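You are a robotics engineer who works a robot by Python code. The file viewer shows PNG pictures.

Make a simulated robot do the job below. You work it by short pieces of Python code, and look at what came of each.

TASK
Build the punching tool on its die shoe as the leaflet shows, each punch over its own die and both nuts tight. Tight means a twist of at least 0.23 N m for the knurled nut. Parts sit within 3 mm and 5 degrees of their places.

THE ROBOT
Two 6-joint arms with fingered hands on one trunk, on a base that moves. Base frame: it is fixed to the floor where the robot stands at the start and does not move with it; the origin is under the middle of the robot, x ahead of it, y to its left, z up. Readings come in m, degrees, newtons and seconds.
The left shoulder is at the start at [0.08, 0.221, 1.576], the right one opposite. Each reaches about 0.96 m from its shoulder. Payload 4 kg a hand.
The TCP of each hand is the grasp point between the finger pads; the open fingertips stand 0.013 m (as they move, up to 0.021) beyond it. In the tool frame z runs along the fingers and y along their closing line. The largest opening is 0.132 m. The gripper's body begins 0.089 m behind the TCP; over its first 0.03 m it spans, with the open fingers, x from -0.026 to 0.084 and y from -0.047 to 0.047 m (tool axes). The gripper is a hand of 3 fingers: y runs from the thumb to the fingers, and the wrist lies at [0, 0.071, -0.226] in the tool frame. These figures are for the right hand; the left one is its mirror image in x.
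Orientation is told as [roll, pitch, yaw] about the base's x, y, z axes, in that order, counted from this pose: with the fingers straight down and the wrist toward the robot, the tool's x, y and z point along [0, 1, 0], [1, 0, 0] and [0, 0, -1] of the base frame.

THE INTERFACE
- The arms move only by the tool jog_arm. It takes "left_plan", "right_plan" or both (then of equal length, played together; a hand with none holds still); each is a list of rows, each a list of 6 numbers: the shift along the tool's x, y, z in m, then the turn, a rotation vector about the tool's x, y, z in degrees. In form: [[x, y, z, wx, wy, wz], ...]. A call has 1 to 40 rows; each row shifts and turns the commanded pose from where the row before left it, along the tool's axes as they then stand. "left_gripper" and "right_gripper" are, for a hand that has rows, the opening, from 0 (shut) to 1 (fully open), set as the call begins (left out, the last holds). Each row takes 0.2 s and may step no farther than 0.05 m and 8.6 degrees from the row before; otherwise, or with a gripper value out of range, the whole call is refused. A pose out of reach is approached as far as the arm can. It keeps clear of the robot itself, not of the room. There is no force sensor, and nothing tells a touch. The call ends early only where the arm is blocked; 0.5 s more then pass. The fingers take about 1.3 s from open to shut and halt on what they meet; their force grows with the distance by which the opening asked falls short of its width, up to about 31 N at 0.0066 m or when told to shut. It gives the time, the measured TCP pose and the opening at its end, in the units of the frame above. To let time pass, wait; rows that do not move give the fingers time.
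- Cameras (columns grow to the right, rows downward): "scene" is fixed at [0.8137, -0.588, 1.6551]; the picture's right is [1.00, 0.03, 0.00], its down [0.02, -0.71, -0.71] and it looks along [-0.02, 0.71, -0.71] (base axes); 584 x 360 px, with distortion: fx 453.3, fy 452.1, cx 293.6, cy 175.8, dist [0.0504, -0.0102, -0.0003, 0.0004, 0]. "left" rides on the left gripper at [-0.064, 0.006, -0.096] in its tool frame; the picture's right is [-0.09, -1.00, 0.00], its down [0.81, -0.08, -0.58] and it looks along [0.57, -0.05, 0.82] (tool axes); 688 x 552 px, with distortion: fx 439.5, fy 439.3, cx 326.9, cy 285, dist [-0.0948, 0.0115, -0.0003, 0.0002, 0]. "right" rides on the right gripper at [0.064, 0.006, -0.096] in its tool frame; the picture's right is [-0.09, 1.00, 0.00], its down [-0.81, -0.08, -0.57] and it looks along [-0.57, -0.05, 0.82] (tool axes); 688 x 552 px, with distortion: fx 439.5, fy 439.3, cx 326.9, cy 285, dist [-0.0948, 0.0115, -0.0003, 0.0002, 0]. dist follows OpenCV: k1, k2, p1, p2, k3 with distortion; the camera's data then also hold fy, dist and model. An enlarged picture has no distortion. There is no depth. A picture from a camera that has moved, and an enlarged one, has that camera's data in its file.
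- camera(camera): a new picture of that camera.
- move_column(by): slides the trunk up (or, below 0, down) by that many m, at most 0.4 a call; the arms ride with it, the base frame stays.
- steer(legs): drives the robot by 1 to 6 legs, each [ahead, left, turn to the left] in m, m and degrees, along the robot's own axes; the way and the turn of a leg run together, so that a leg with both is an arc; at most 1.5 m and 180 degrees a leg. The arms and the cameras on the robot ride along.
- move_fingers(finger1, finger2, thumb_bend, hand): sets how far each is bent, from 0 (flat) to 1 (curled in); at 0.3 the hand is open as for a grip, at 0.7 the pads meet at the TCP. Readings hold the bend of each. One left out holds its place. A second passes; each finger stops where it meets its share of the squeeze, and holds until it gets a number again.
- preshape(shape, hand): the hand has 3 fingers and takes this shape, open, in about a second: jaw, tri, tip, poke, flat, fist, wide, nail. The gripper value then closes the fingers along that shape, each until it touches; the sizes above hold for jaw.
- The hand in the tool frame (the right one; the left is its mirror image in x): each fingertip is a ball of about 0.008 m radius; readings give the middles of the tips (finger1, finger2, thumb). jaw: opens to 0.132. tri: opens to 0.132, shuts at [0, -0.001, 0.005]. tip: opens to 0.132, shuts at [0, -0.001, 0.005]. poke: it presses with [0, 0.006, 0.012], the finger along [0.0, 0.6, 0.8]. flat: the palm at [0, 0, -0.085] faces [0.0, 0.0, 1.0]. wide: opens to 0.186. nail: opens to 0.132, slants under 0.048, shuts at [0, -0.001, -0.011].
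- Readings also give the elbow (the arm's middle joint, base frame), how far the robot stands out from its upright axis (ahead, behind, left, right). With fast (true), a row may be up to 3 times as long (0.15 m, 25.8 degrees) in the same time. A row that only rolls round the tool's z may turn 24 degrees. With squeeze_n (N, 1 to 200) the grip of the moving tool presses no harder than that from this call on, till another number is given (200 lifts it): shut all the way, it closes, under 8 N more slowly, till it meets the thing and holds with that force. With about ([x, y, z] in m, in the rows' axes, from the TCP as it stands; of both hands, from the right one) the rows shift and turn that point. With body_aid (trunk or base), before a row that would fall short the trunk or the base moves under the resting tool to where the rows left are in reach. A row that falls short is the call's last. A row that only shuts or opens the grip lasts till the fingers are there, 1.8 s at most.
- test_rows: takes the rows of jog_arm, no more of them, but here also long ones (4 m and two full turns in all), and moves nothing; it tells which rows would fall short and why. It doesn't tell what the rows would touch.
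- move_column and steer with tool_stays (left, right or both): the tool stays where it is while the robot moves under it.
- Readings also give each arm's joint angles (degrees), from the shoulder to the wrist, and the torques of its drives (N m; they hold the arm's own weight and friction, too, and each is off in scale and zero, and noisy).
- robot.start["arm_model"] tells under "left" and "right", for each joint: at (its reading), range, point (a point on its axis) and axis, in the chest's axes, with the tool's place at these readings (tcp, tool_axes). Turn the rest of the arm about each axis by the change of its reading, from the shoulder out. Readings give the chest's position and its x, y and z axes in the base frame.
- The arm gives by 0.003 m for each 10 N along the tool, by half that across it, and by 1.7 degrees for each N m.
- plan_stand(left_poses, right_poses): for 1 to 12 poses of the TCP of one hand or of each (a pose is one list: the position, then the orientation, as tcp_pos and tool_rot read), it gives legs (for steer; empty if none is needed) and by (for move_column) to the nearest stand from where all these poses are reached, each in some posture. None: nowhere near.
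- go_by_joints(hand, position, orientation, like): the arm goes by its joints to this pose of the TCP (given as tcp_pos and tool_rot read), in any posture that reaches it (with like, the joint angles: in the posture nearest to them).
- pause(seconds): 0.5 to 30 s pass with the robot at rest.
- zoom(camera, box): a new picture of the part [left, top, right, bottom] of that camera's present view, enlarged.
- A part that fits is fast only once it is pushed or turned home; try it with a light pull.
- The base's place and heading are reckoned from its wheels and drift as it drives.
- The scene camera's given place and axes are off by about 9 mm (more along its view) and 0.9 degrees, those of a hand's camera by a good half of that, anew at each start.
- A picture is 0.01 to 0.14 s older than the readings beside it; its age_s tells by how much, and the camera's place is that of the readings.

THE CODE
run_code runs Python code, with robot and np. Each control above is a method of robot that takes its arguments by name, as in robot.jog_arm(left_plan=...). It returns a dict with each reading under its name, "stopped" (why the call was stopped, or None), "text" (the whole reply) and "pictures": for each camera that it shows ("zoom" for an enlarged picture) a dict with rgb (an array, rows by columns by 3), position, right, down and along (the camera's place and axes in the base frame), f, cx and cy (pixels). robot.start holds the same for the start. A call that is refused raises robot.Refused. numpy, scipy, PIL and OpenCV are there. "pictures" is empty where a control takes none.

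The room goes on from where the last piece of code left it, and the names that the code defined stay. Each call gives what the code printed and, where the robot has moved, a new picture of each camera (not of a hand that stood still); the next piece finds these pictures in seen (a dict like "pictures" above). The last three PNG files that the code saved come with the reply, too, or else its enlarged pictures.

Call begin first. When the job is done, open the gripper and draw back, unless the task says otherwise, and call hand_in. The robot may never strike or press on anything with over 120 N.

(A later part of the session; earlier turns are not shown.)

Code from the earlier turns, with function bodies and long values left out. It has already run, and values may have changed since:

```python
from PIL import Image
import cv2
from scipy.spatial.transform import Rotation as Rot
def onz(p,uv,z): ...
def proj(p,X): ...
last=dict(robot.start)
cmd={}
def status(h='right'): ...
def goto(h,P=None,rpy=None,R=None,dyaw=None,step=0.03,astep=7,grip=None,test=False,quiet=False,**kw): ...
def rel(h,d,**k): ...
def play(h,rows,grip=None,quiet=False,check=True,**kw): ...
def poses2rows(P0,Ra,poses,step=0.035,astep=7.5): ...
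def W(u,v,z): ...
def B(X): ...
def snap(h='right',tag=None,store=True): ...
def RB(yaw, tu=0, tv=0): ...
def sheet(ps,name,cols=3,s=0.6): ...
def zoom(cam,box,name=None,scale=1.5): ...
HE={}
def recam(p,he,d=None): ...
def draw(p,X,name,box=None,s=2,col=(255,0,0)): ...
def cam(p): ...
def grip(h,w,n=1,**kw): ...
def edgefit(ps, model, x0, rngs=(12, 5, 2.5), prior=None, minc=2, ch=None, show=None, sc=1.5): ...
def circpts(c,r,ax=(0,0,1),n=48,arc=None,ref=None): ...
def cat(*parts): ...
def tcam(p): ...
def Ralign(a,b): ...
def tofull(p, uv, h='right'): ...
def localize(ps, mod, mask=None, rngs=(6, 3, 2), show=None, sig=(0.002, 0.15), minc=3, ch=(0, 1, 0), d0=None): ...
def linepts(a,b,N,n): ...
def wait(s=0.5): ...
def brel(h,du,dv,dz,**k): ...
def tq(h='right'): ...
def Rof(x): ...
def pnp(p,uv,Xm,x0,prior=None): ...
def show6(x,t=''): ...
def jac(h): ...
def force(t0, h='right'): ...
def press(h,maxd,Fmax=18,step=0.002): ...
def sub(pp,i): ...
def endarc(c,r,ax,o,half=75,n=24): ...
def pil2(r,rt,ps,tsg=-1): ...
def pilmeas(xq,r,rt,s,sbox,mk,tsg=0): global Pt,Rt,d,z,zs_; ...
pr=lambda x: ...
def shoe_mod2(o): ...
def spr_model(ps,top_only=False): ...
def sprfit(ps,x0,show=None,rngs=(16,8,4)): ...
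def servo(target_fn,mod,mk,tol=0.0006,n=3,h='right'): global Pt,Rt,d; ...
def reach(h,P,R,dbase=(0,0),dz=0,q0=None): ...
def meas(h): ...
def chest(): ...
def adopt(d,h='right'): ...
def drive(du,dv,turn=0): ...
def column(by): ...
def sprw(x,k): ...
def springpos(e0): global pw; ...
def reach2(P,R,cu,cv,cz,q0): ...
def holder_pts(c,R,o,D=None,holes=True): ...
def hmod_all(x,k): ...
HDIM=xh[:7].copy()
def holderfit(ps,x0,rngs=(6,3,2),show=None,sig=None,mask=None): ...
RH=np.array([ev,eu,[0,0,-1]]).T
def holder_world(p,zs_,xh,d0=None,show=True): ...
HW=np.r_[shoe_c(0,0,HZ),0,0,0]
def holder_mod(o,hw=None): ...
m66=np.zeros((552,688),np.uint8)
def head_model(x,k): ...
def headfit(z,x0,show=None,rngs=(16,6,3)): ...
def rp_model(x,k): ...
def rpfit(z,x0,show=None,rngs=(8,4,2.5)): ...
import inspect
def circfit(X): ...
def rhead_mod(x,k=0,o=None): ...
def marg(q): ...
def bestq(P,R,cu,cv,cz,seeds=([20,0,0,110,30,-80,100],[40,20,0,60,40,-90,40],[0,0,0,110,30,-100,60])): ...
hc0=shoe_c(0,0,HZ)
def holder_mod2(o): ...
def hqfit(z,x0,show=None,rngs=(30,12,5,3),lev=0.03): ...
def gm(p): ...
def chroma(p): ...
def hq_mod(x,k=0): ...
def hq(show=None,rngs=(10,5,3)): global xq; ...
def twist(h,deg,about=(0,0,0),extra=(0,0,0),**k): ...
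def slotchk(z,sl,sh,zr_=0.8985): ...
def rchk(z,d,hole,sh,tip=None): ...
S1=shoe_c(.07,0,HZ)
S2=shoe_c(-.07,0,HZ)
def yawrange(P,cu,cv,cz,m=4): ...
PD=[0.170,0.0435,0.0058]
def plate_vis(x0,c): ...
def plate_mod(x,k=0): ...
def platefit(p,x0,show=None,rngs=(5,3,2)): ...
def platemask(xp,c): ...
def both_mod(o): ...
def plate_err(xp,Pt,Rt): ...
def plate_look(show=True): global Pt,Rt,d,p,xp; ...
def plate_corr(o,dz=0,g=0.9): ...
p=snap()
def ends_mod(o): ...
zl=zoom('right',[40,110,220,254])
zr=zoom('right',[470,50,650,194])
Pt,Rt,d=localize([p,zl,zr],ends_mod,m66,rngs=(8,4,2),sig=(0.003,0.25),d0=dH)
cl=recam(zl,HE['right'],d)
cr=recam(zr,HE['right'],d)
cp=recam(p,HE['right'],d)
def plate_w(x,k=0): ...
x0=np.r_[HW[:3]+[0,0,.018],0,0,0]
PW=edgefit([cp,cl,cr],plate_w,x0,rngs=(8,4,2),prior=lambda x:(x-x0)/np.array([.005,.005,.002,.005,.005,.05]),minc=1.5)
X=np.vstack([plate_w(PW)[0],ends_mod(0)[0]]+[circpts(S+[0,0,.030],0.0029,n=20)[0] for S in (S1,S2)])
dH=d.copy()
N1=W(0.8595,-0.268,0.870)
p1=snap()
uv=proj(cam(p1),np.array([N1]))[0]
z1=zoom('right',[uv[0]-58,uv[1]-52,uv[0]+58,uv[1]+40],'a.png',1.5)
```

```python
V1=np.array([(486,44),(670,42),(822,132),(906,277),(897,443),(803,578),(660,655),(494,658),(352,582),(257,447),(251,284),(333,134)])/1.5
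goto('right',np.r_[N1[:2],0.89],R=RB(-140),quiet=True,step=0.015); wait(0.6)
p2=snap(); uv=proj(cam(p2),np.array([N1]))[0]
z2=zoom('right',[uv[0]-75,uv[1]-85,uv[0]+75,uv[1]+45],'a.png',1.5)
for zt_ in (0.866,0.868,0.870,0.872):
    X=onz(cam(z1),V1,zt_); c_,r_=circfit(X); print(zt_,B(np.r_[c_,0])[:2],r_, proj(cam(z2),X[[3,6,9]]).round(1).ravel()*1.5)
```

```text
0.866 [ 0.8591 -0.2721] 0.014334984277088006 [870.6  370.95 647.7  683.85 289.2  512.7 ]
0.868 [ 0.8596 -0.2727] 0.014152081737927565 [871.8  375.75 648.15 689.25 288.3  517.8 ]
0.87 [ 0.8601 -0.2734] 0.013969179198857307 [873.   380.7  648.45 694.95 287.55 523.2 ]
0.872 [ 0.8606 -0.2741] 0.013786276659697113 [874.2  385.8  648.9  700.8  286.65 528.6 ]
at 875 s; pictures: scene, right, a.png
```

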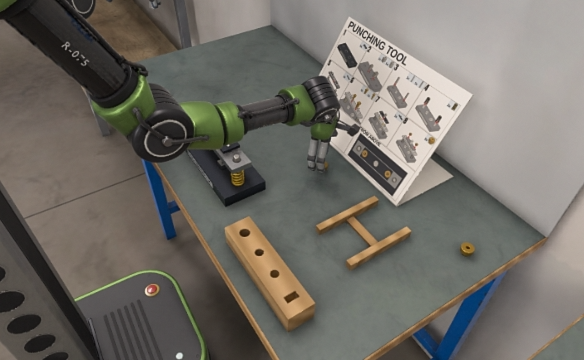

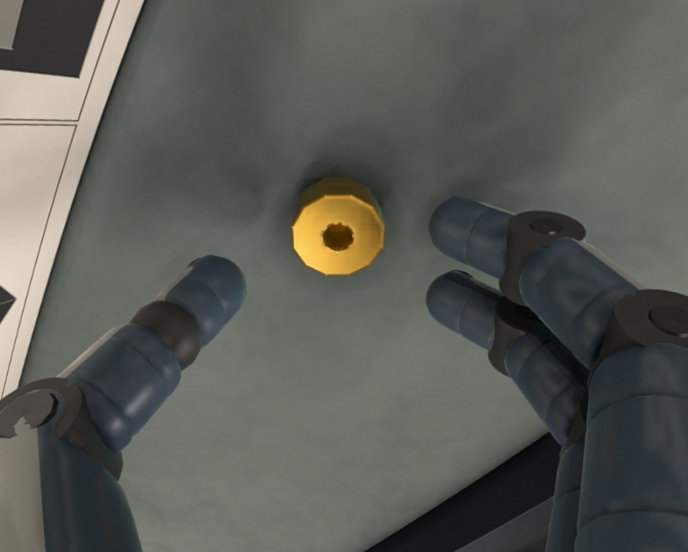

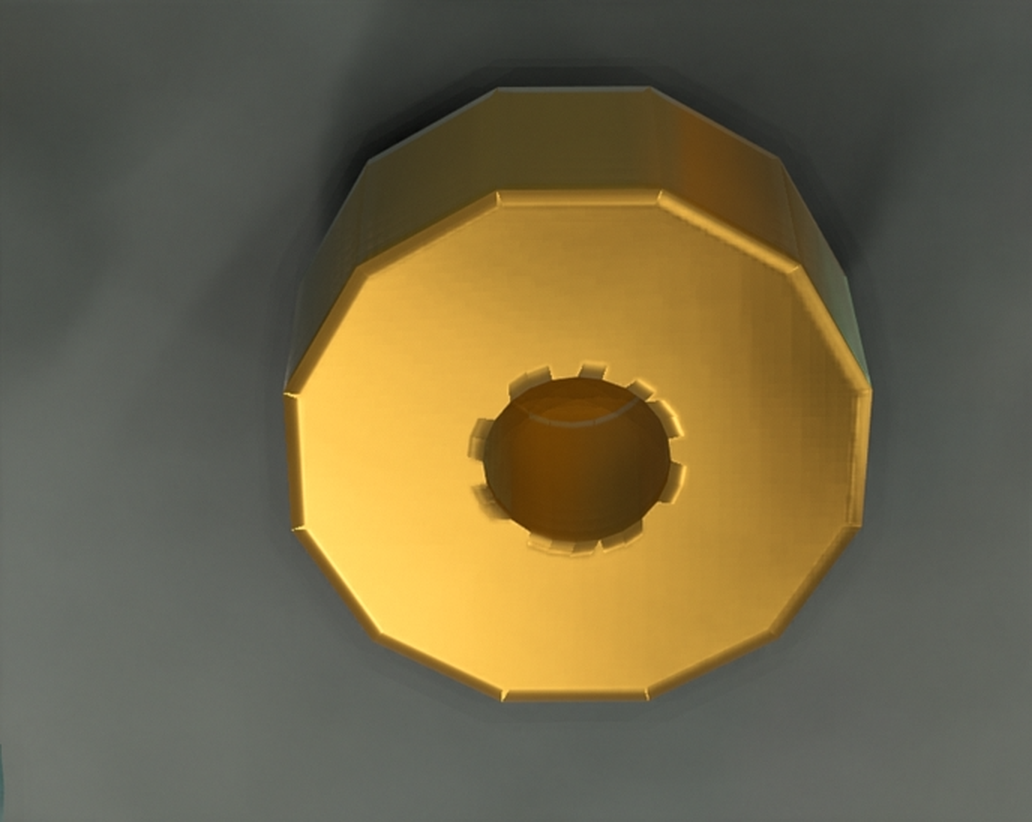

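```python
NR=0.01398; NH=0.012
def nut_mod(x,k=0,hide=None):
    R=Rof(x); e1,e2,e3=R.T; c=x[:3]; o=HE['right'][0]; P=[]
    for i in range(12):
        a0=np.radians(30*i-15); a1=a0+np.radians(30); am=(a0+a1)/2
        v0=c+NR*(np.cos(a0)*e1+np.sin(a0)*e2); v1=c+NR*(np.cos(a1)*e1+np.sin(a1)*e2); n=np.cos(am)*e1+np.sin(am)*e2
        P.append(linepts(v0+(v1-v0)*.1,v1-(v1-v0)*.1,n,6)+(-1,))
        P.append(linepts(v0+(v1-v0)*.1+e3*NH,v1-(v1-v0)*.1+e3*NH,n,6)+(-1,))
    return cat(*P)
def nutfit(z,x0,show=None,rngs=(12,5,3),lev=0.05,mask=None,quiet=False):
    x0=np.array(x0,float); c=tcam(chroma(z)); o=HE['right'][0]
    X,T,N,sg=nut_mod(x0); bottom=(np.arange(len(X))//6)%2==1
    v=o-X; v/=np.linalg.norm(v,axis=1,keepdims=True); f=(N*v).sum(1)
    ok=np.where(bottom,f>0.10,f<-0.03)
    if mask is not None:
        fu=tofull(z,proj(c,X)); ok&=mask[np.clip(fu[:,1],0,551).astype(int),np.clip(fu[:,0],0,687).astype(int)]==0
    i=np.where(ok)[0]
    x=edgefit([c],lambda x,k:tuple(a[i] for a in nut_mod(x)),x0,rngs=rngs,prior=lambda x:(x-x0)/np.array([.01,.01,.01,lev,lev,.2]),minc=2,show=show)
    if not quiet: show6(x,'nut')
    return x
V2=np.array([(497,192),(661,191),(800,266),(871,389),(862,526),(776,637),(649,701),(502,701),(376,637),(291,529),(285,394),(358,267)])/1.5
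Xm=np.array([(NR*np.cos(a),NR*np.sin(a),0) for a in np.radians(np.arange(12)*30-15)])
xn=pnp(tcam(z2),V2,Xm,[0,0,0.02,0,0,0]); show6(xn)
Vb=np.array([(497,87),(651,86),(781,160),(368,160)])/1.5
for h_ in (0.011,0.012,0.013): print(h_,(proj(tcam(z2),xn[:3]+(Xm[[0,1,2,11]]+[0,0,h_])@Rof(xn).T)-Vb).round(1).ravel())
xn=nutfit(z2,xn,'a.png'); P,R=z2['tcp']; print(B(P+R@xn[:3]))
```

```text
pnp rms 0.74
 [ 4.23  1.67 18.92] [-0.15 -0.13  5.19] []
0.011 [ 1.1  6.1  0.6  6.2 -0.1  4.3  0.7  5.9]
0.012 [ 1.2  0.8  0.1  0.8 -1.1 -1.2  1.3  0.3]
0.013 [ 1.3 -4.5 -0.5 -4.5 -2.2 -6.7  1.9 -5.1]
  fit n=69 med=0.29px inl=0.91
nut [ 3.75  1.51 19.16] [-0.89  1.83  4.89] []
[ 0.8594 -0.2723  0.8689]
at 875 s; pictures: a.png
```

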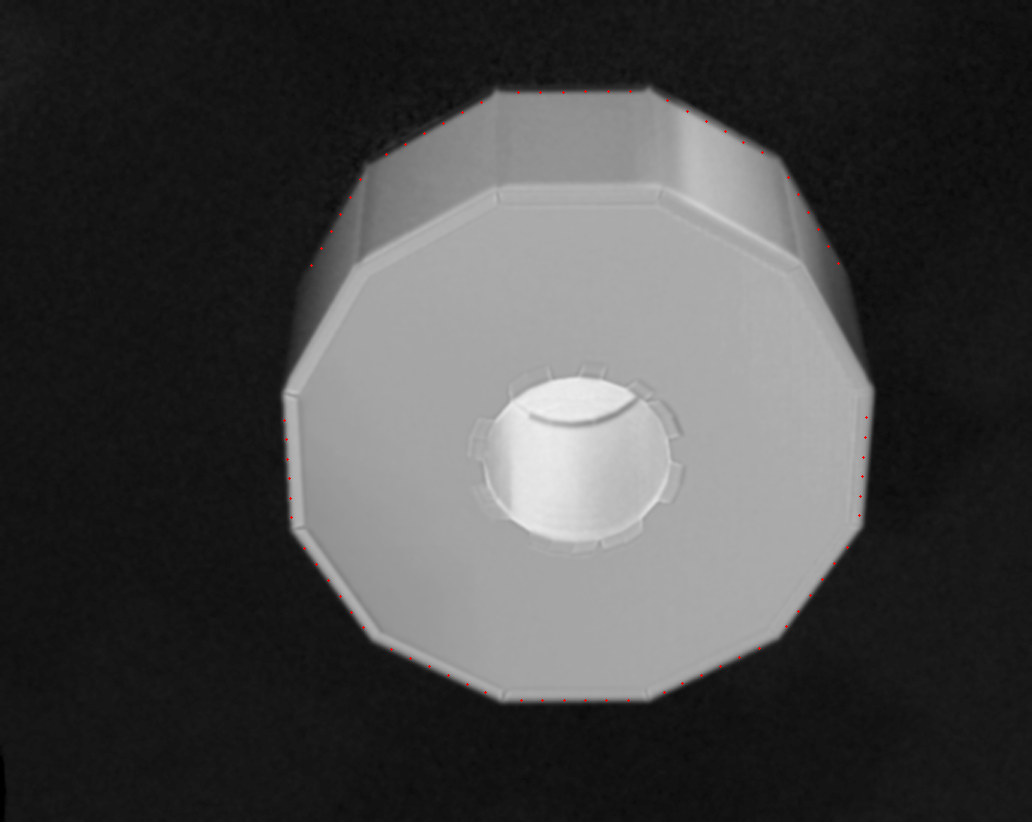

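```python
NH=0.0117
def nut_align(xn,ztop=-0.0003,g=1.0,yc=0.0018):
    Pc,Rc=cmd['right']; yaw=(np.degrees(xn[5])+15)%30-15
    R2=Rc@Rot.from_rotvec([0,0,np.radians(yaw)]).as_matrix()
    goto('right',Pc+Rc@xn[:3]-R2@np.array([0,yc,ztop]),R=R2,step=0.008,quiet=True); wait(0.5)
xn=np.r_[0.0040,0.0016,0.0190,0,0,np.radians(5.1)]
grip('right',0.040,n=2)
nut_align(xn); NB=[255,210,435,354]
z=zoom('right',NB); xn=nutfit(z,[0,0.0018,0,0,0,0],'a.png',rngs=(25,10,4,3),lev=0.005); status()
```

```text
w 0.036 bend [0.59, 0.59, 0.59] tips [[0.0122, 0.0264, 0.005], [-0.0127, 0.0262, 0.0048], [-0.0001, -0.0251, 0.0035]]
  fit n=70 med=0.25px inl=0.99
nut [-0.32  2.51  0.02] [0.11 0.35 0.23] []
t=877.9 right P=[0.8687 0.2486 0.8697] rpy=[   0.2   -0.1 -111.6] err_mm=[-0.  -1.3 -1. ] errdeg=[-0.2 -0.1  0.1] w=0.0397 q=[ -3  19   0  60  28 -48 134]
at 878 s; pictures: scene, right, a.png
```

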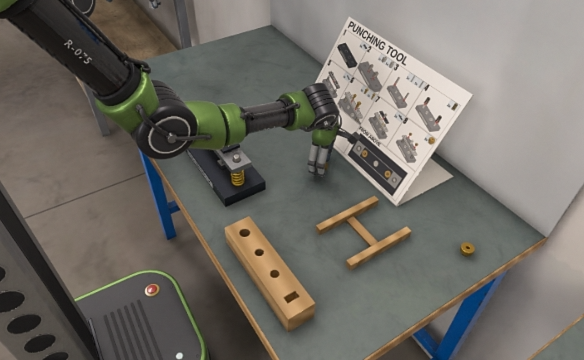

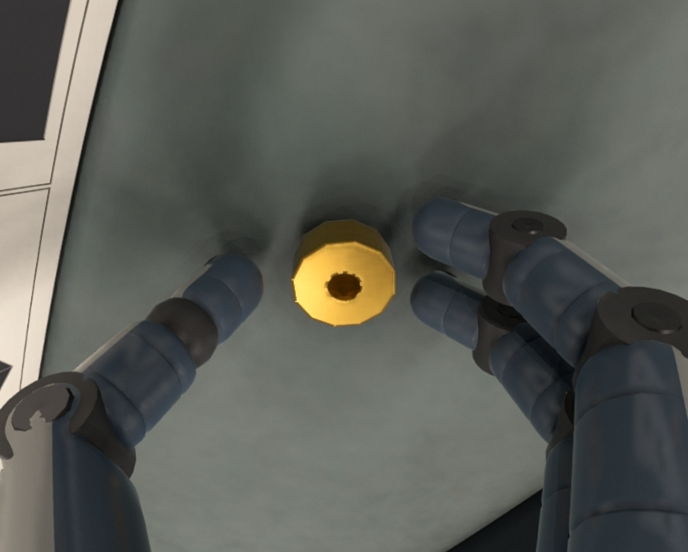

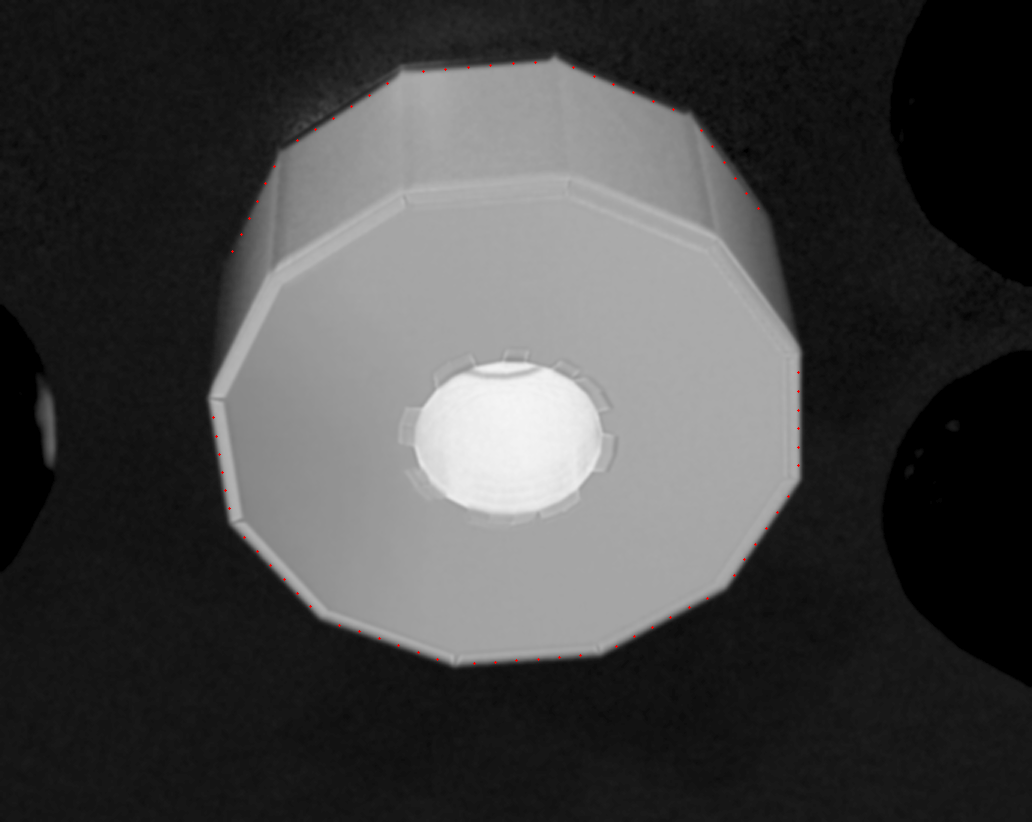

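```python
grip('right',0,squeeze_n=10); wait(0.8); print(last['right_fingertips'])
rel('right',[0,0,0.008],step=0.004,quiet=True); wait(0.5)
z=zoom('right',NB,'b.png',1.5)
nmask=np.zeros((552,688),np.uint8)
cv2.fillPoly(nmask,[np.array([(200,240),(290,240),(302,262),(303,300),(285,330),(200,330)])],1)
cv2.fillPoly(nmask,[np.array([(372,200),(440,200),(440,340),(385,340),(390,275),(372,262)])],1)
xn=nutfit(z,xn,'a.png',rngs=(15,6,3),mask=nmask); status()
```

```text
w 0.0192 bend [0.65, 0.64, 0.64] tips [[0.012, 0.0161, 0.005], [-0.0118, 0.0167, 0.0055], [-0.0005, -0.0183, 0.0041]]
[[0.012, 0.0161, 0.005], [-0.0118, 0.0167, 0.0055], [-0.0005, -0.0183, 0.0041]]
  fit n=46 med=0.23px inl=1.00
nut [-0.16  1.88 -0.62] [ 1.66  1.88 -0.66] []
t=881.5 right P=[0.8693 0.249  0.877 ] rpy=[   0.2   -0.2 -111.6] err_mm=[ 0.6 -0.9 -1.7] errdeg=[-0.3 -0.1  0.1] w=0.0189 q=[ -3  19   0  62  27 -49 135]
at 881 s; pictures: scene, right, b.png, a.png
```

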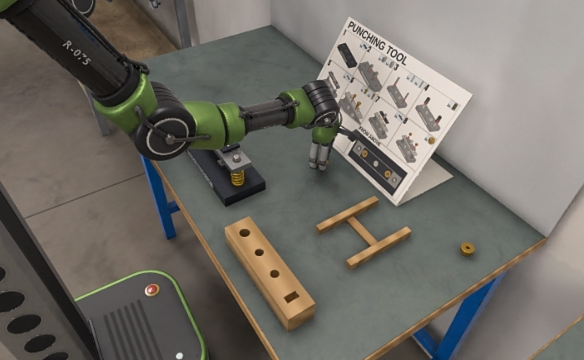

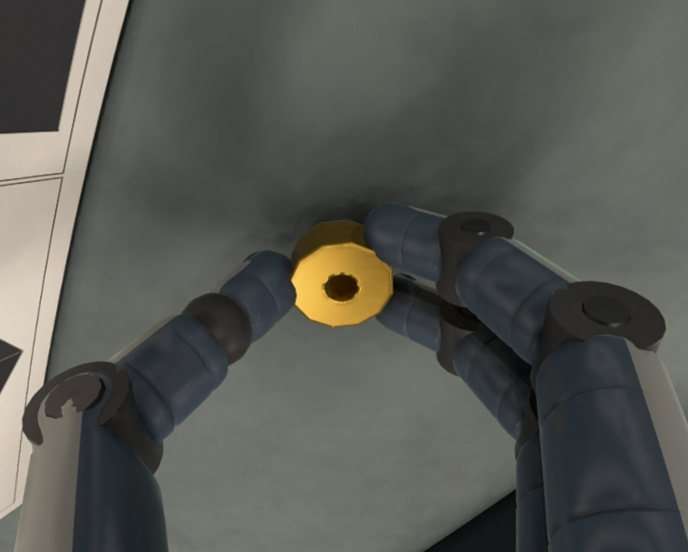

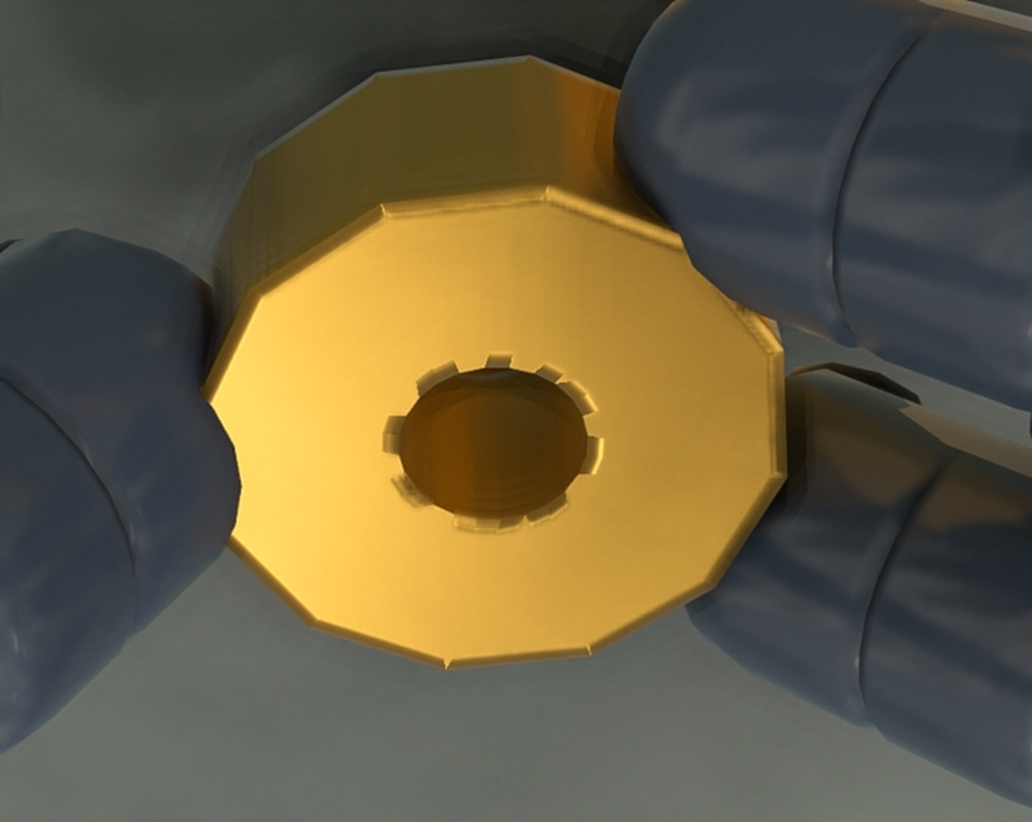

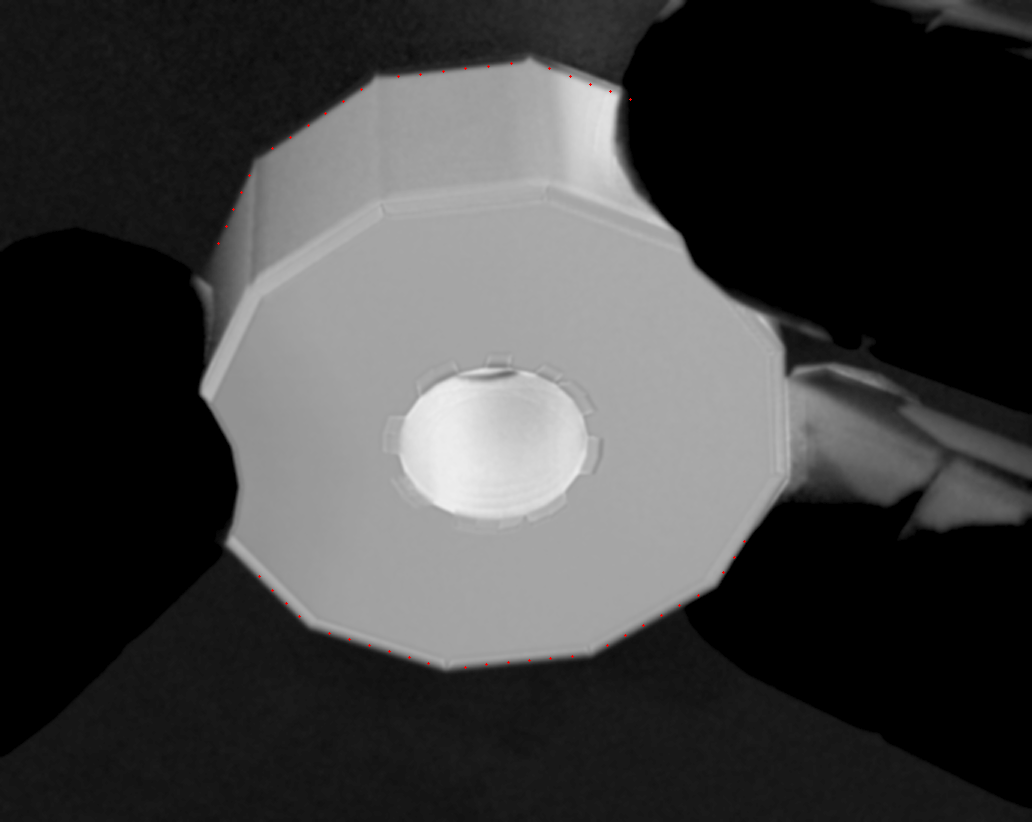

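```python
for y in (-40,-50,-60,-130,-140,-145,-150): print(y,reach('right',np.r_[S2[:2],1.005],RB(y),q0=[0,0,0,110,30,-90,100]),reach('right',np.r_[S1[:2],1.005],RB(y),q0=[0,0,0,110,30,-90,100]))
Pc,Rc=cmd['right']; goto('right',np.r_[Pc[:2],0.97],step=0.02,quiet=True)
goto('right',W(0.72,-0.22,1.04),R=RB(-110),quiet=True)
goto('right',np.r_[(S2-dH[:3])[:2],1.035],R=RB(-60),quiet=True); wait(0.5); status()
z=zoom('right',NB,'b.png',1.5); xn=nutfit(z,xn,rngs=(15,6,3),mask=nmask)
```

```text
-40 (array([ -17,   -1,    0,  107,   37, -115,   72]), np.float64(36.1)) (array([ -33,   12,    0,   93,   42, -113,   86]), np.float64(0.0))
-50 (array([ -15,    0,    0,  107,   40, -115,   81]), np.float64(17.4)) (array([ -32,   10,    0,   96,   42, -107,   94]), np.float64(0.0))
-60 (array([ -14,    1,    0,  107,   42, -114,   88]), np.float64(0.0)) (array([ -32,    8,    0,   98,   41, -101,  101]), np.float64(0.0))
-130 (array([-18, -11,   0, 118,  21, -73, 147]), np.float64(0.0)) (array([-40,  -1,   0, 109,   8, -68, 168]), np.float64(0.0))
-140 (array([-20, -12,   0, 119,  14, -70, 159]), np.float64(0.0)) (array([-38,  -2,   0, 109,   7, -67, 172]), np.float64(21.8))
-145 (array([-21, -12,   0, 119,  10, -69, 165]), np.float64(0.0)) (array([-37,  -2,   0, 109,   8, -66, 172]), np.float64(37.1))
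-150 (array([-23, -12,   0, 120,   6, -68, 171]), np.float64(0.0)) (array([-36,  -3,   0, 109,   9, -65, 172]), np.float64(52.3))
right hand would fall short: row 8 (row 8: joint 5 at its end (1 is at the shoulder); short by 0.008 m and 6.0 degrees; no clear posture reaches the last pose from here; it does with the base 0.1 m ahead and 0.0 to the left; it does with the tool turned by [14.0, 5.0, 0.0] degrees about the base axes; with body_aid the robot looks for a place from which the rows are in reach)
right fingertips at the last pose, as now bent (base frame): [[0.666, 0.201, 1.03], [0.656, 0.179, 1.03], [0.629, 0.206, 1.031]]
Traceback (most recent call last):
  File "code200", line 4, in <module>
    goto('right',np.r_[(S2-dH[:3])[:2],1.035],R=RB(-60),quiet=True); wait(0.5); status()
    ~~~~^^^^^^^^^^^^^^^^^^^^^^^^^^^^^^^^^^^^^^^^^^^^^^^^^^^^^^^^^^^
  File "code8", line 50, in goto
    return play(h,rows,grip,quiet,**kw)
  File "code10", line 10, in play
    print(t); raise RuntimeError('not in reach')
              ^^^^^^^^^^^^^^^^^^^^^^^^^^^^^^^^^^
RuntimeError: not in reach
at 885 s; pictures: scene, right
```

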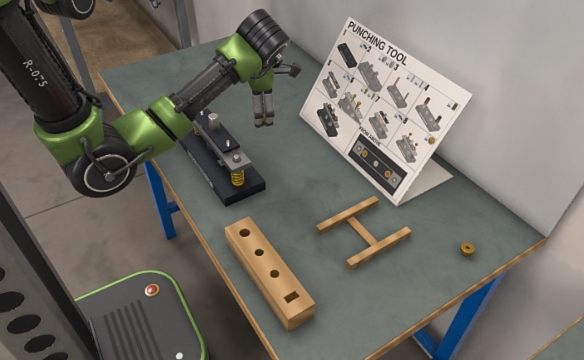

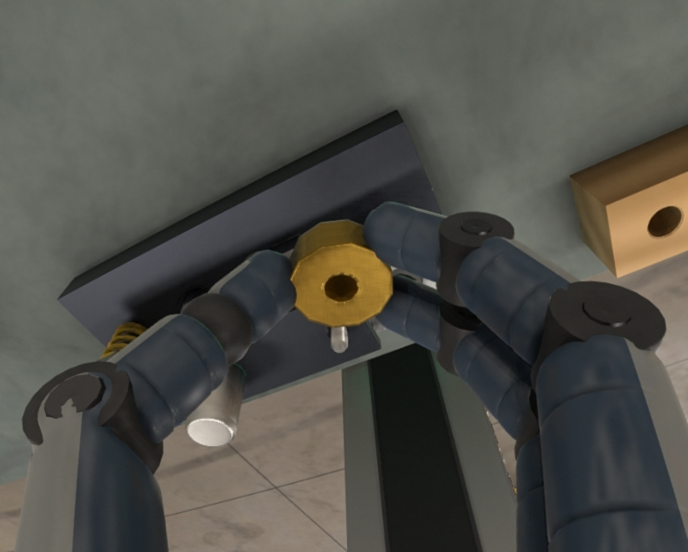

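```python
column(0.04)
for y in (-40,-45,-50,-55,-140,-145,-150): print(y,reach('right',np.r_[S2[:2],1.005],RB(y),q0=[0,0,0,110,30,-90,100]),reach('right',np.r_[S2[:2],0.988],RB(y),q0=[0,0,0,110,30,-90,100]))
goto('right',np.r_[(S2-dH[:3])[:2],1.03],R=RB(-90),quiet=True)
goto('right',np.r_[(S2-dH[:3])[:2],1.012],R=RB(-58),quiet=True); wait(0.5); status()
z=zoom('right',NB,'b.png',1.5); xn=nutfit(z,xn,rngs=(15,6,3),mask=nmask)
```

```text
chest [ 0.2397 -0.1054  1.5766] [-0.832, 0.008]
-40 (array([ -16,    0,    0,   99,   36, -115,   68]), np.float64(20.3)) (array([ -16,    1,    0,   96,   36, -115,   66]), np.float64(12.6))
-45 (array([ -15,    1,    0,   99,   38, -115,   72]), np.float64(11.2)) (array([ -15,    2,    0,   96,   37, -115,   70]), np.float64(3.6))
-50 (array([ -14,    1,    0,   99,   39, -115,   76]), np.float64(1.8)) (array([ -14,    1,    0,   97,   39, -113,   74]), np.float64(0.0))
-55 (array([ -14,    1,    0,  100,   40, -113,   80]), np.float64(0.0)) (array([ -14,    1,    0,   98,   39, -111,   78]), np.float64(0.0))
-140 (array([-20, -13,   0, 114,  15, -64, 157]), np.float64(0.0)) (array([-20, -13,   0, 111,  15, -61, 156]), np.float64(0.0))
-145 (array([-21, -13,   0, 114,  11, -62, 164]), np.float64(0.0)) (array([-21, -13,   0, 111,  11, -60, 163]), np.float64(0.0))
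-150 (array([-22, -13,   0, 114,   6, -61, 170]), np.float64(0.0)) (array([-22, -13,   0, 111,   7, -59, 170]), np.float64(0.0))
t=889.9 right P=[0.6452 0.1983 1.0121] rpy=[  0.1  -0.3 -24.6] err_mm=[ 1.5 -0.2  0.1] errdeg=[-0.  -0.3 -0. ] w=0.0189 q=[ -13    0    0  103   41 -112   83]
  fit n=45 med=0.16px inl=1.00
nut [-0.19  1.79 -0.63] [ 1.24  2.17 -1.07] []
at 890 s; pictures: scene, right, left, b.png
```

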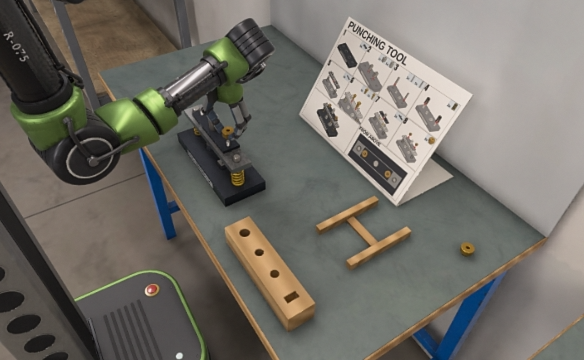

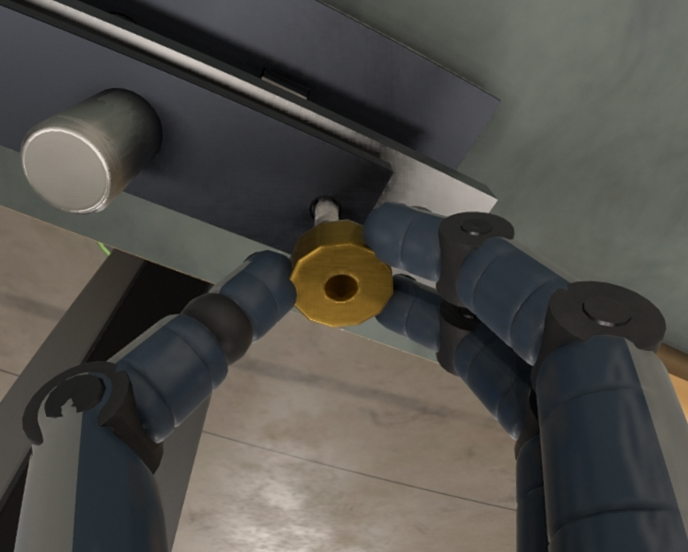

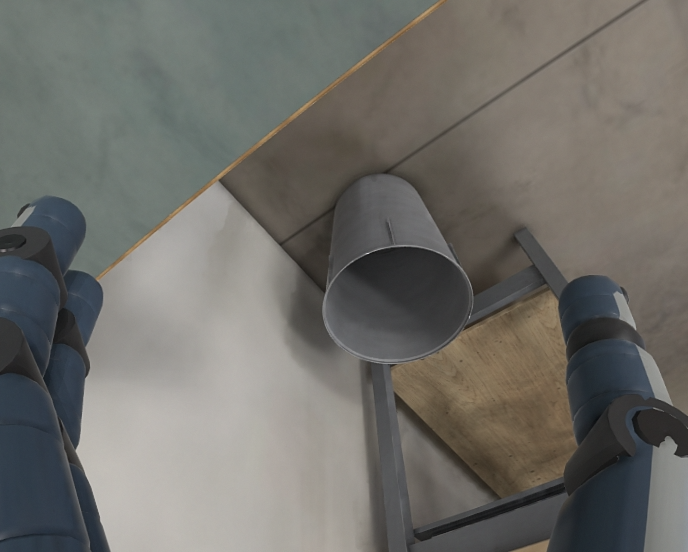

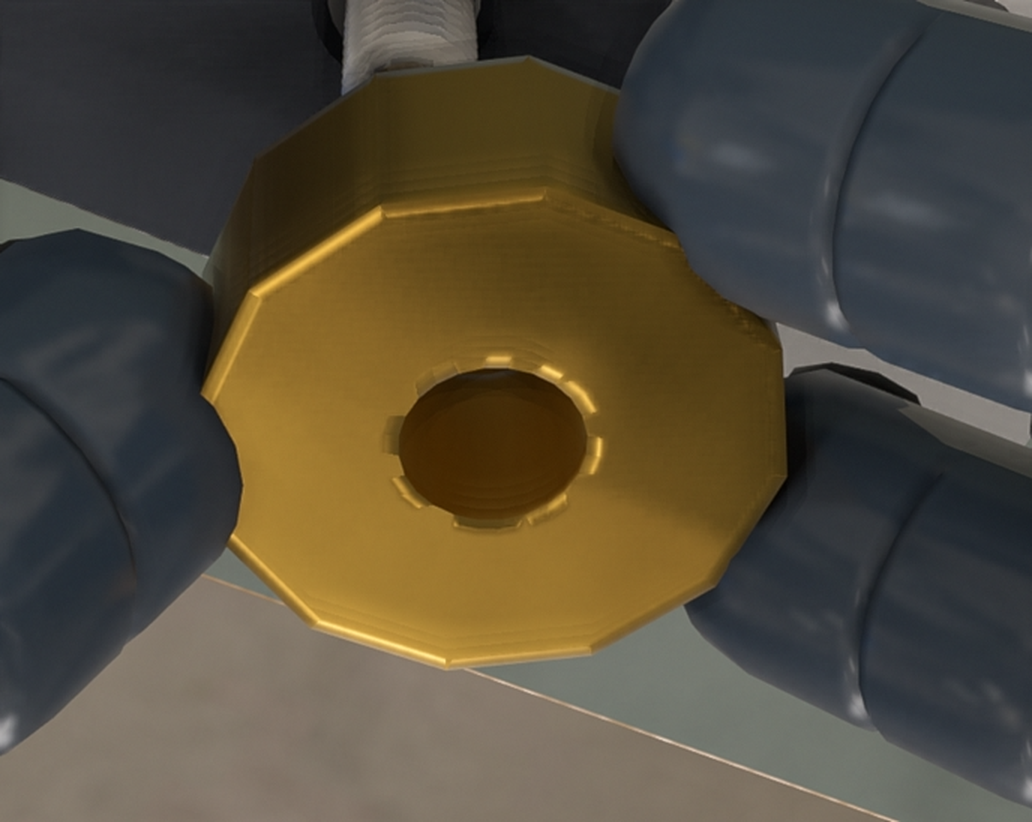

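```python
def NV(i,h=0): a=np.radians(i*30-15); return (NR*np.cos(a),NR*np.sin(a),h)
uv=np.array([(381,205),(547,189),(783,349),(787,477),(716,587),(592,655),(447,669),(312,629),(201,394),(251,292),(374,72),(529,55),(256,158)])/1.5
Xm=np.array([NV(0),NV(1),NV(3),NV(4),NV(5),NV(6),NV(7),NV(8),NV(10),NV(11),NV(0,.012),NV(1,.012),NV(11,.012)])
xv=pnp(tcam(z),uv,Xm,xn); show6(xv)
hm=np.zeros((552,688),np.uint8)
cv2.fillPoly(hm,[np.array([(15,552),(20,380),(110,350),(185,290),(255,243),(290,240),(300,215),(360,212),(375,197),(420,197),(520,205),(600,275),(688,300),(688,552)])],1)
def top_mod(o,S=None):
    R=Rof(PW)@RH; e1,e2,e3=R.T; c=PW[:3]; a=PD[0]/2; b=PD[1]/2; P=[]
    for s in (1,-1):
        P.append(linepts(c+s*e1*a-e2*b,c+s*e1*a+e2*b,s*e1,24)+(0,))
        P.append(linepts(c+s*e1*a-e2*b,c+s*e1*.005-e2*b,-e2,30)+(1,))
        P.append(linepts(c+s*e1*a+e2*b,c+s*e1*.005+e2*b,e2,30)+(-1,))
    X,T,N,sg=cat(*P,ends_mod(o))
    # drop what the shank hides
    v=X-o; keep=np.ones(len(X),bool)
    for h_ in np.linspace(0,0.038,8):
        q=c-e3*h_; t=((q-o)@v.T)/(v*v).sum(1); keep&=np.linalg.norm(o+v*t[:,None]-q,axis=1)>0.0145
    return X[keep],T[keep],N[keep],sg[keep]
def nut_err(S,xn,show=None,zooms=([250,130,510,290],)):
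    global Pt,Rt,d,p
    p=snap(); zs=[zoom('right',b) for b in zooms]
    Pt,Rt,d=localize([p]+zs,top_mod,hm,rngs=(5,3,2),sig=(0.003,0.25),d0=d,show=show,minc=2)
    a=Rt@Rof(xn)[:,2]; b=Pt+Rt@xn[:3]+a*0.020; e=b-(S+[0,0,0.030])
    print(' nut bottom - stud top mm',np.round(B(e)*1000,2),'tilt',np.round(np.degrees(B(a)[:2]),2)); return e,a
d=dH.copy(); e,a=nut_err(S2,xv,['a.png','b.png'])
```

```text
pnp rms 2.75
 [-0.16  1.88 -0.32] [ 1.26  0.38 -0.84] []
  loc n=127 med=0.43 inl=1.00 d_mm=[-1.45  1.35 -0.06] deg=[-0.01  0.02 -0.17] sd=[0.1  0.19 0.17]
 nut bottom - stud top mm [ 1.32 -3.42 12.24] tilt [-0.13  1.07]
at 890 s; pictures: a.png, b.png
```

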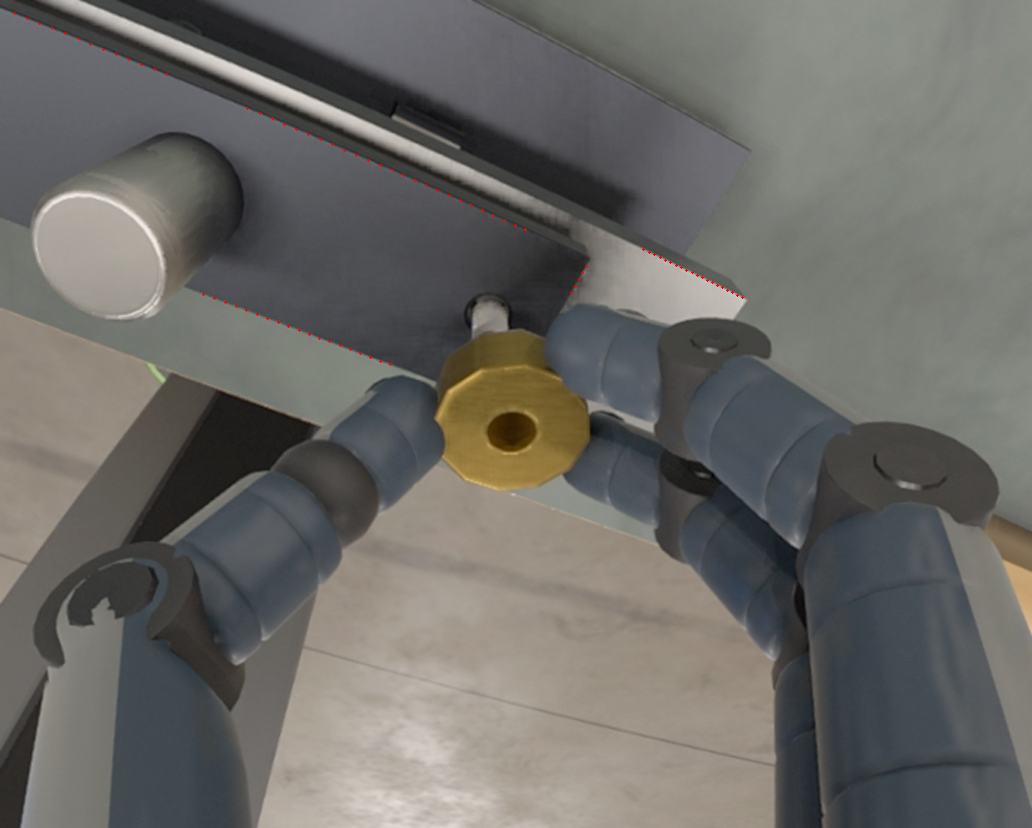

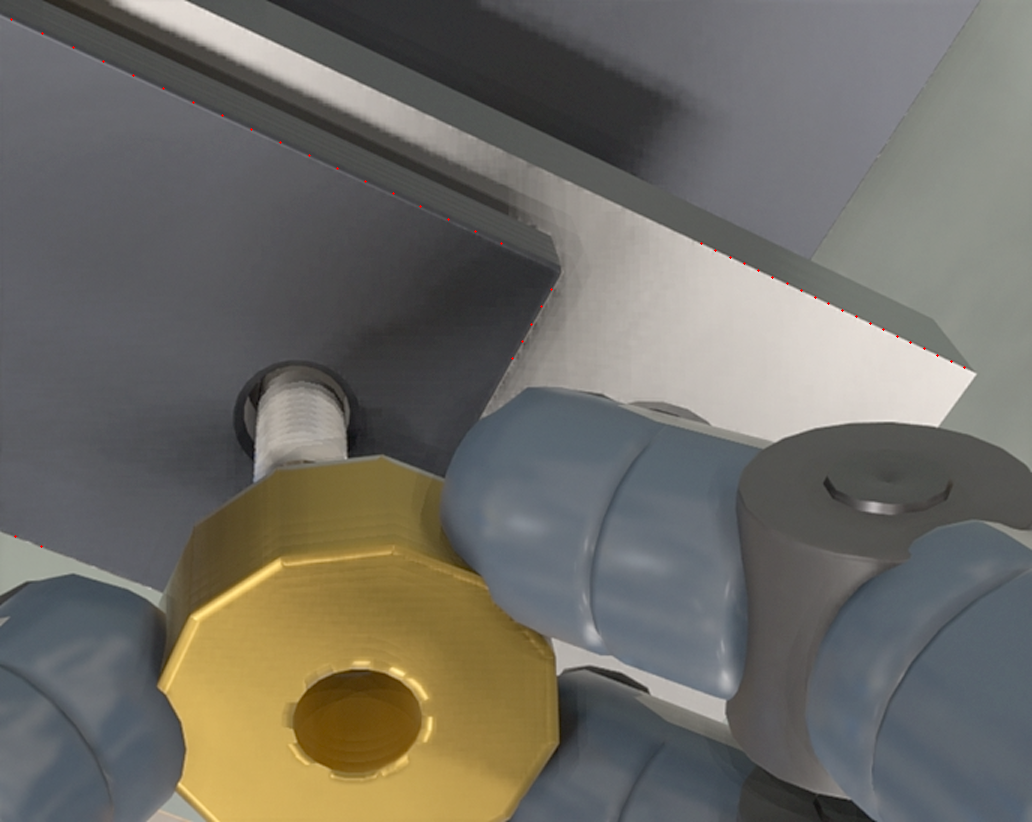

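```python
print((proj(tcam(z),xv[:3]+Xm@Rof(xv).T)-uv).round(1))
def nut_corr(e,a,xn,dz,g=0.9):
    Pc,Rc=cmd['right']; b=xn[:3]+Rof(xn)[:,2]*0.020; R2=Ralign(a,[0,0,-1])@Rc
    goto('right',Pc+Rc@b-R2@b-np.r_[e[:2],0]*g+[0,0,dz],R=R2,quiet=True,step=0.006); wait(0.5)
xv=(xv*0.6+xn*0.4)
e,a=nut_err(S2,xv); nut_corr(e,a,xv,-0.008); e,a=nut_err(S2,xv)
sc=zoom('scene',[205,115,255,160],'b.png',1.7)
```

```text
[[ 0.4 -1.4]
 [ 0.3 -2.8]
 [-0.8 -0.1]
 [-0.8 -1. ]
 [-0.9 -1. ]
 [-0.3 -0.5]
 [-0.2 -0.2]
 [-0.  -2. ]
 [-4.7 11.2]
 [ 0.3 -2.6]
 [ 3.2  1.3]
 [ 1.3  1.3]
 [ 2.1 -2.2]]
  loc n=127 med=0.43 inl=1.00 d_mm=[-1.45  1.34 -0.09] deg=[-0.01  0.02 -0.17] sd=[0.1  0.19 0.17]
 nut bottom - stud top mm [ 1.5  -3.27 12.35] tilt [0.48 1.45]
  loc n=108 med=0.47 inl=1.00 d_mm=[-0.8   1.31 -0.81] deg=[-0.09 -0.06 -0.11] sd=[0.09 0.19 0.19]
 nut bottom - stud top mm [ 0.54 -0.21  3.96] tilt [ 0.01 -0.15]
at 891 s; pictures: scene, right, b.png
```

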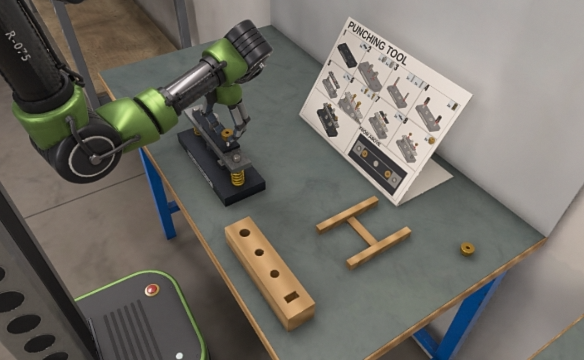

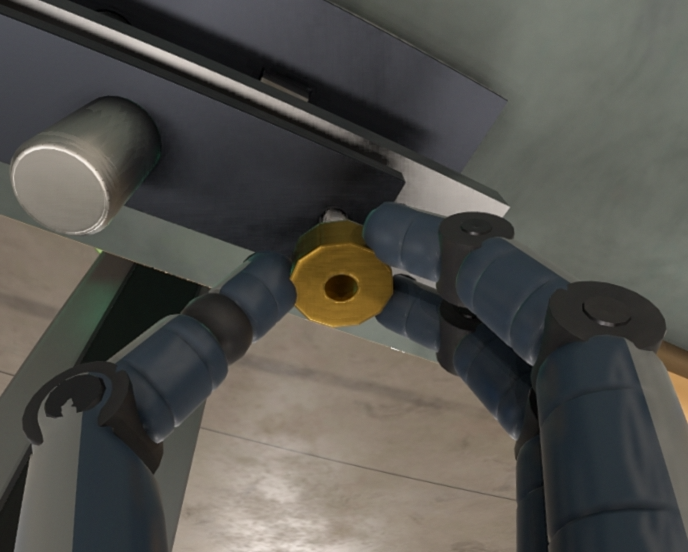

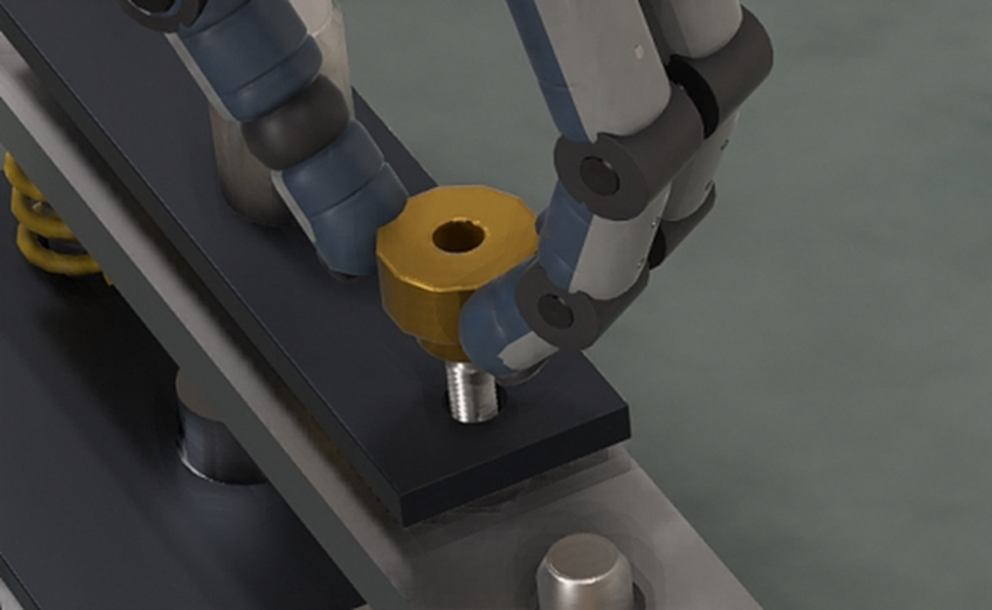

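```python
brel('right',-0.0002,0.0001,-0.002,quiet=True)
press('right',0.012,Fmax=3,step=0.001); wait(0.5)
z=zoom('right',NB); xn2=nutfit(z,xn,rngs=(15,6,3),mask=nmask); xv2=xv+(xn2-xn)
e,a=nut_err(S2,xv2)
sc=zoom('scene',[205,115,255,160],'b.png',1.7)
```

```text
d=1 z=1.0019 ez=0.9 F=[ 0.5 -0.2  2.5]
  d=2 z=1.0009 ez=0.9 F=[ 0.7 -0.2  1.6]
  d=3 z=0.9991 ez=0.1 F=[0.3 0.2 1.6]
  d=4 z=0.9994 ez=1.4 F=[ 0.8 -0.3  2.1]
  d=5 z=0.9978 ez=0.8 F=[-0.4  0.1  2.2]
  d=6 z=0.9976 ez=1.6 F=[-0.8  0.1  1.7]
  d=7 z=0.9947 ez=-0.3 F=[ 0.1 -0.6  1.4]
  d=8 z=0.9945 ez=0.5 F=[ 0.4 -0.   1.3]
  d=9 z=0.9939 ez=0.9 F=[-1.  -0.2  1.4]
  d=10 z=0.9923 ez=0.3 F=[0.3 0.3 1.1]
  d=11 z=0.9921 ez=1.1 F=[-0.6 -0.   1.9]
  d=12 z=0.9918 ez=1.8 F=[-1.2 -0.6  3.9]
  fit n=45 med=0.22px inl=1.00
nut [-0.34  1.71 -1.23] [ 1.58  2.45 -1.26] []
  loc n=81 med=0.40 inl=1.00 d_mm=[ 0.27  0.2  -0.34] deg=[-0.06 -0.02 -0.15] sd=[1.73 2.45 0.19]
 nut bottom - stud top mm [-0.09 -2.5  -7.58] tilt [0.04 0.33]
at 898 s; pictures: scene, right, b.png
```

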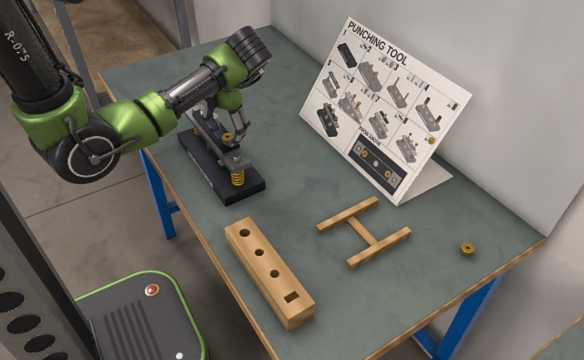

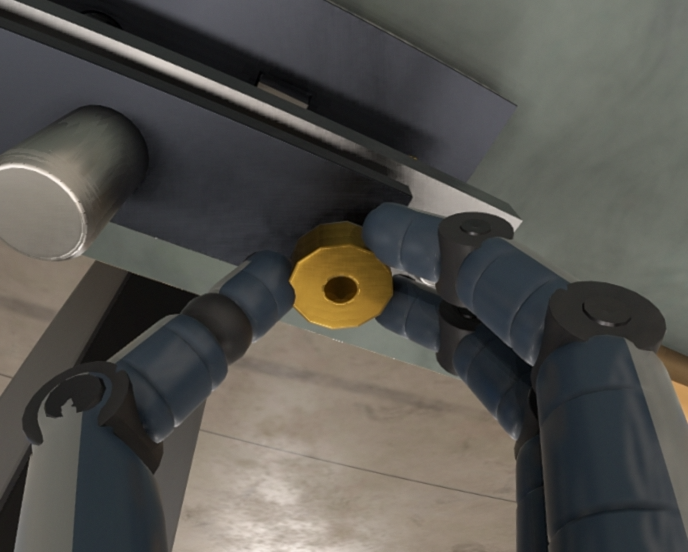

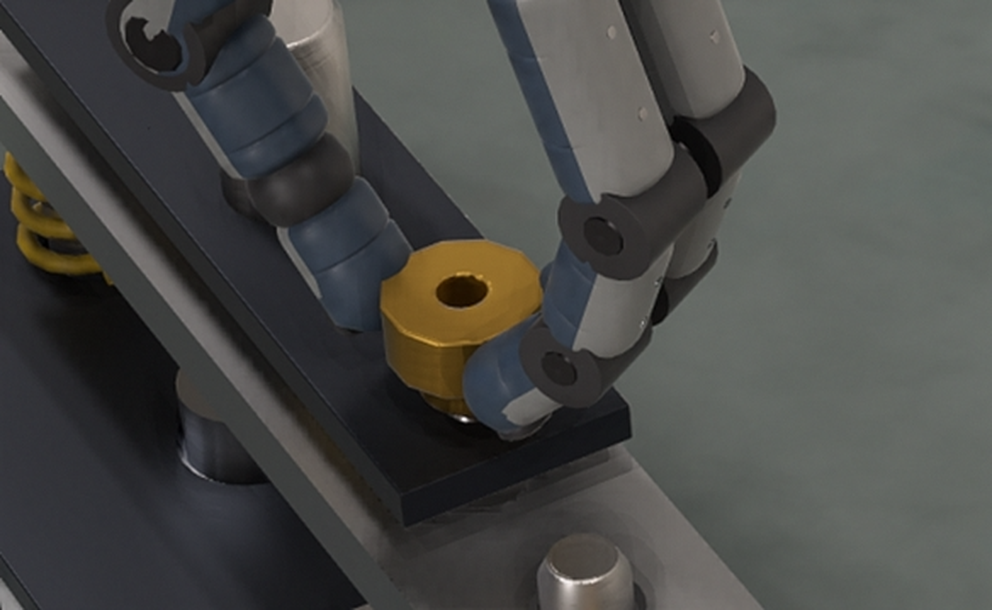

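```python
def curyaw(h='right'):
    R=cmd[h][1]; y=B(R[:,1]); return np.degrees(np.arctan2(y[1],y[0]))
DY=np.array([[-150,-1.0,3.5],[-130,-1.1,3.4],[-90,-1.5,2.7],[-58,-0.8,1.3],[-40,-0.6,0.8]])
def dcomp(y): return np.array([np.interp(y,DY[:,0],DY[:,1]),np.interp(y,DY[:,0],DY[:,2]),0])/1000
def spin(deg,c_tool,dz=0,astep=7.5,grip=None,h='right',**k):
    # turn about the vertical through the tool point c_tool; deg<0 is clockwise
    Pc,Rc=cmd[h]; y0=curyaw(h); C=Pc+Rc@c_tool; n=max(1,int(np.ceil(abs(deg)/astep))); poses=[]
    for i in range(1,n+1):
        f=i/n; R=Rot.from_rotvec([0,0,np.radians(deg*f)]).as_matrix()@Rc
        poses.append((C-(dcomp(y0+deg*f)-dcomp(y0))+[0,0,dz*f]-R@c_tool,R))
    return poses
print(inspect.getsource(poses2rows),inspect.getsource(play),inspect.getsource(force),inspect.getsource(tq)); print(curyaw())
```

```text
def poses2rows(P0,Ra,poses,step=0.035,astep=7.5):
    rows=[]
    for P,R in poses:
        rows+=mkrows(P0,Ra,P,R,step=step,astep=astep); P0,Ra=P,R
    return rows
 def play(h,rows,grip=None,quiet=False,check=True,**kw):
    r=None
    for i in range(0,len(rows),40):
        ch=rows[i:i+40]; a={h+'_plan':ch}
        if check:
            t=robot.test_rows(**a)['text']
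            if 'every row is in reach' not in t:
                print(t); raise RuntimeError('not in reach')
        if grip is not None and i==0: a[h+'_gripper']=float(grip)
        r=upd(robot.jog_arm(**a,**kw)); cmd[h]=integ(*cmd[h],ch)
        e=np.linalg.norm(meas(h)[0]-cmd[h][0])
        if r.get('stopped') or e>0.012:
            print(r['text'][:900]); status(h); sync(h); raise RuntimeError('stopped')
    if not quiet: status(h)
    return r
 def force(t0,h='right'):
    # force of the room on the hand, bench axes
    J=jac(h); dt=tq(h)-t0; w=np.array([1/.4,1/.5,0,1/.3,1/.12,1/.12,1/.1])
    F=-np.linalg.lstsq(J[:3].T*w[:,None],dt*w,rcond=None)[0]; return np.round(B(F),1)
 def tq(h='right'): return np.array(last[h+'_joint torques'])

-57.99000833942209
at 898 s; pictures: none, as the robot has not moved
```

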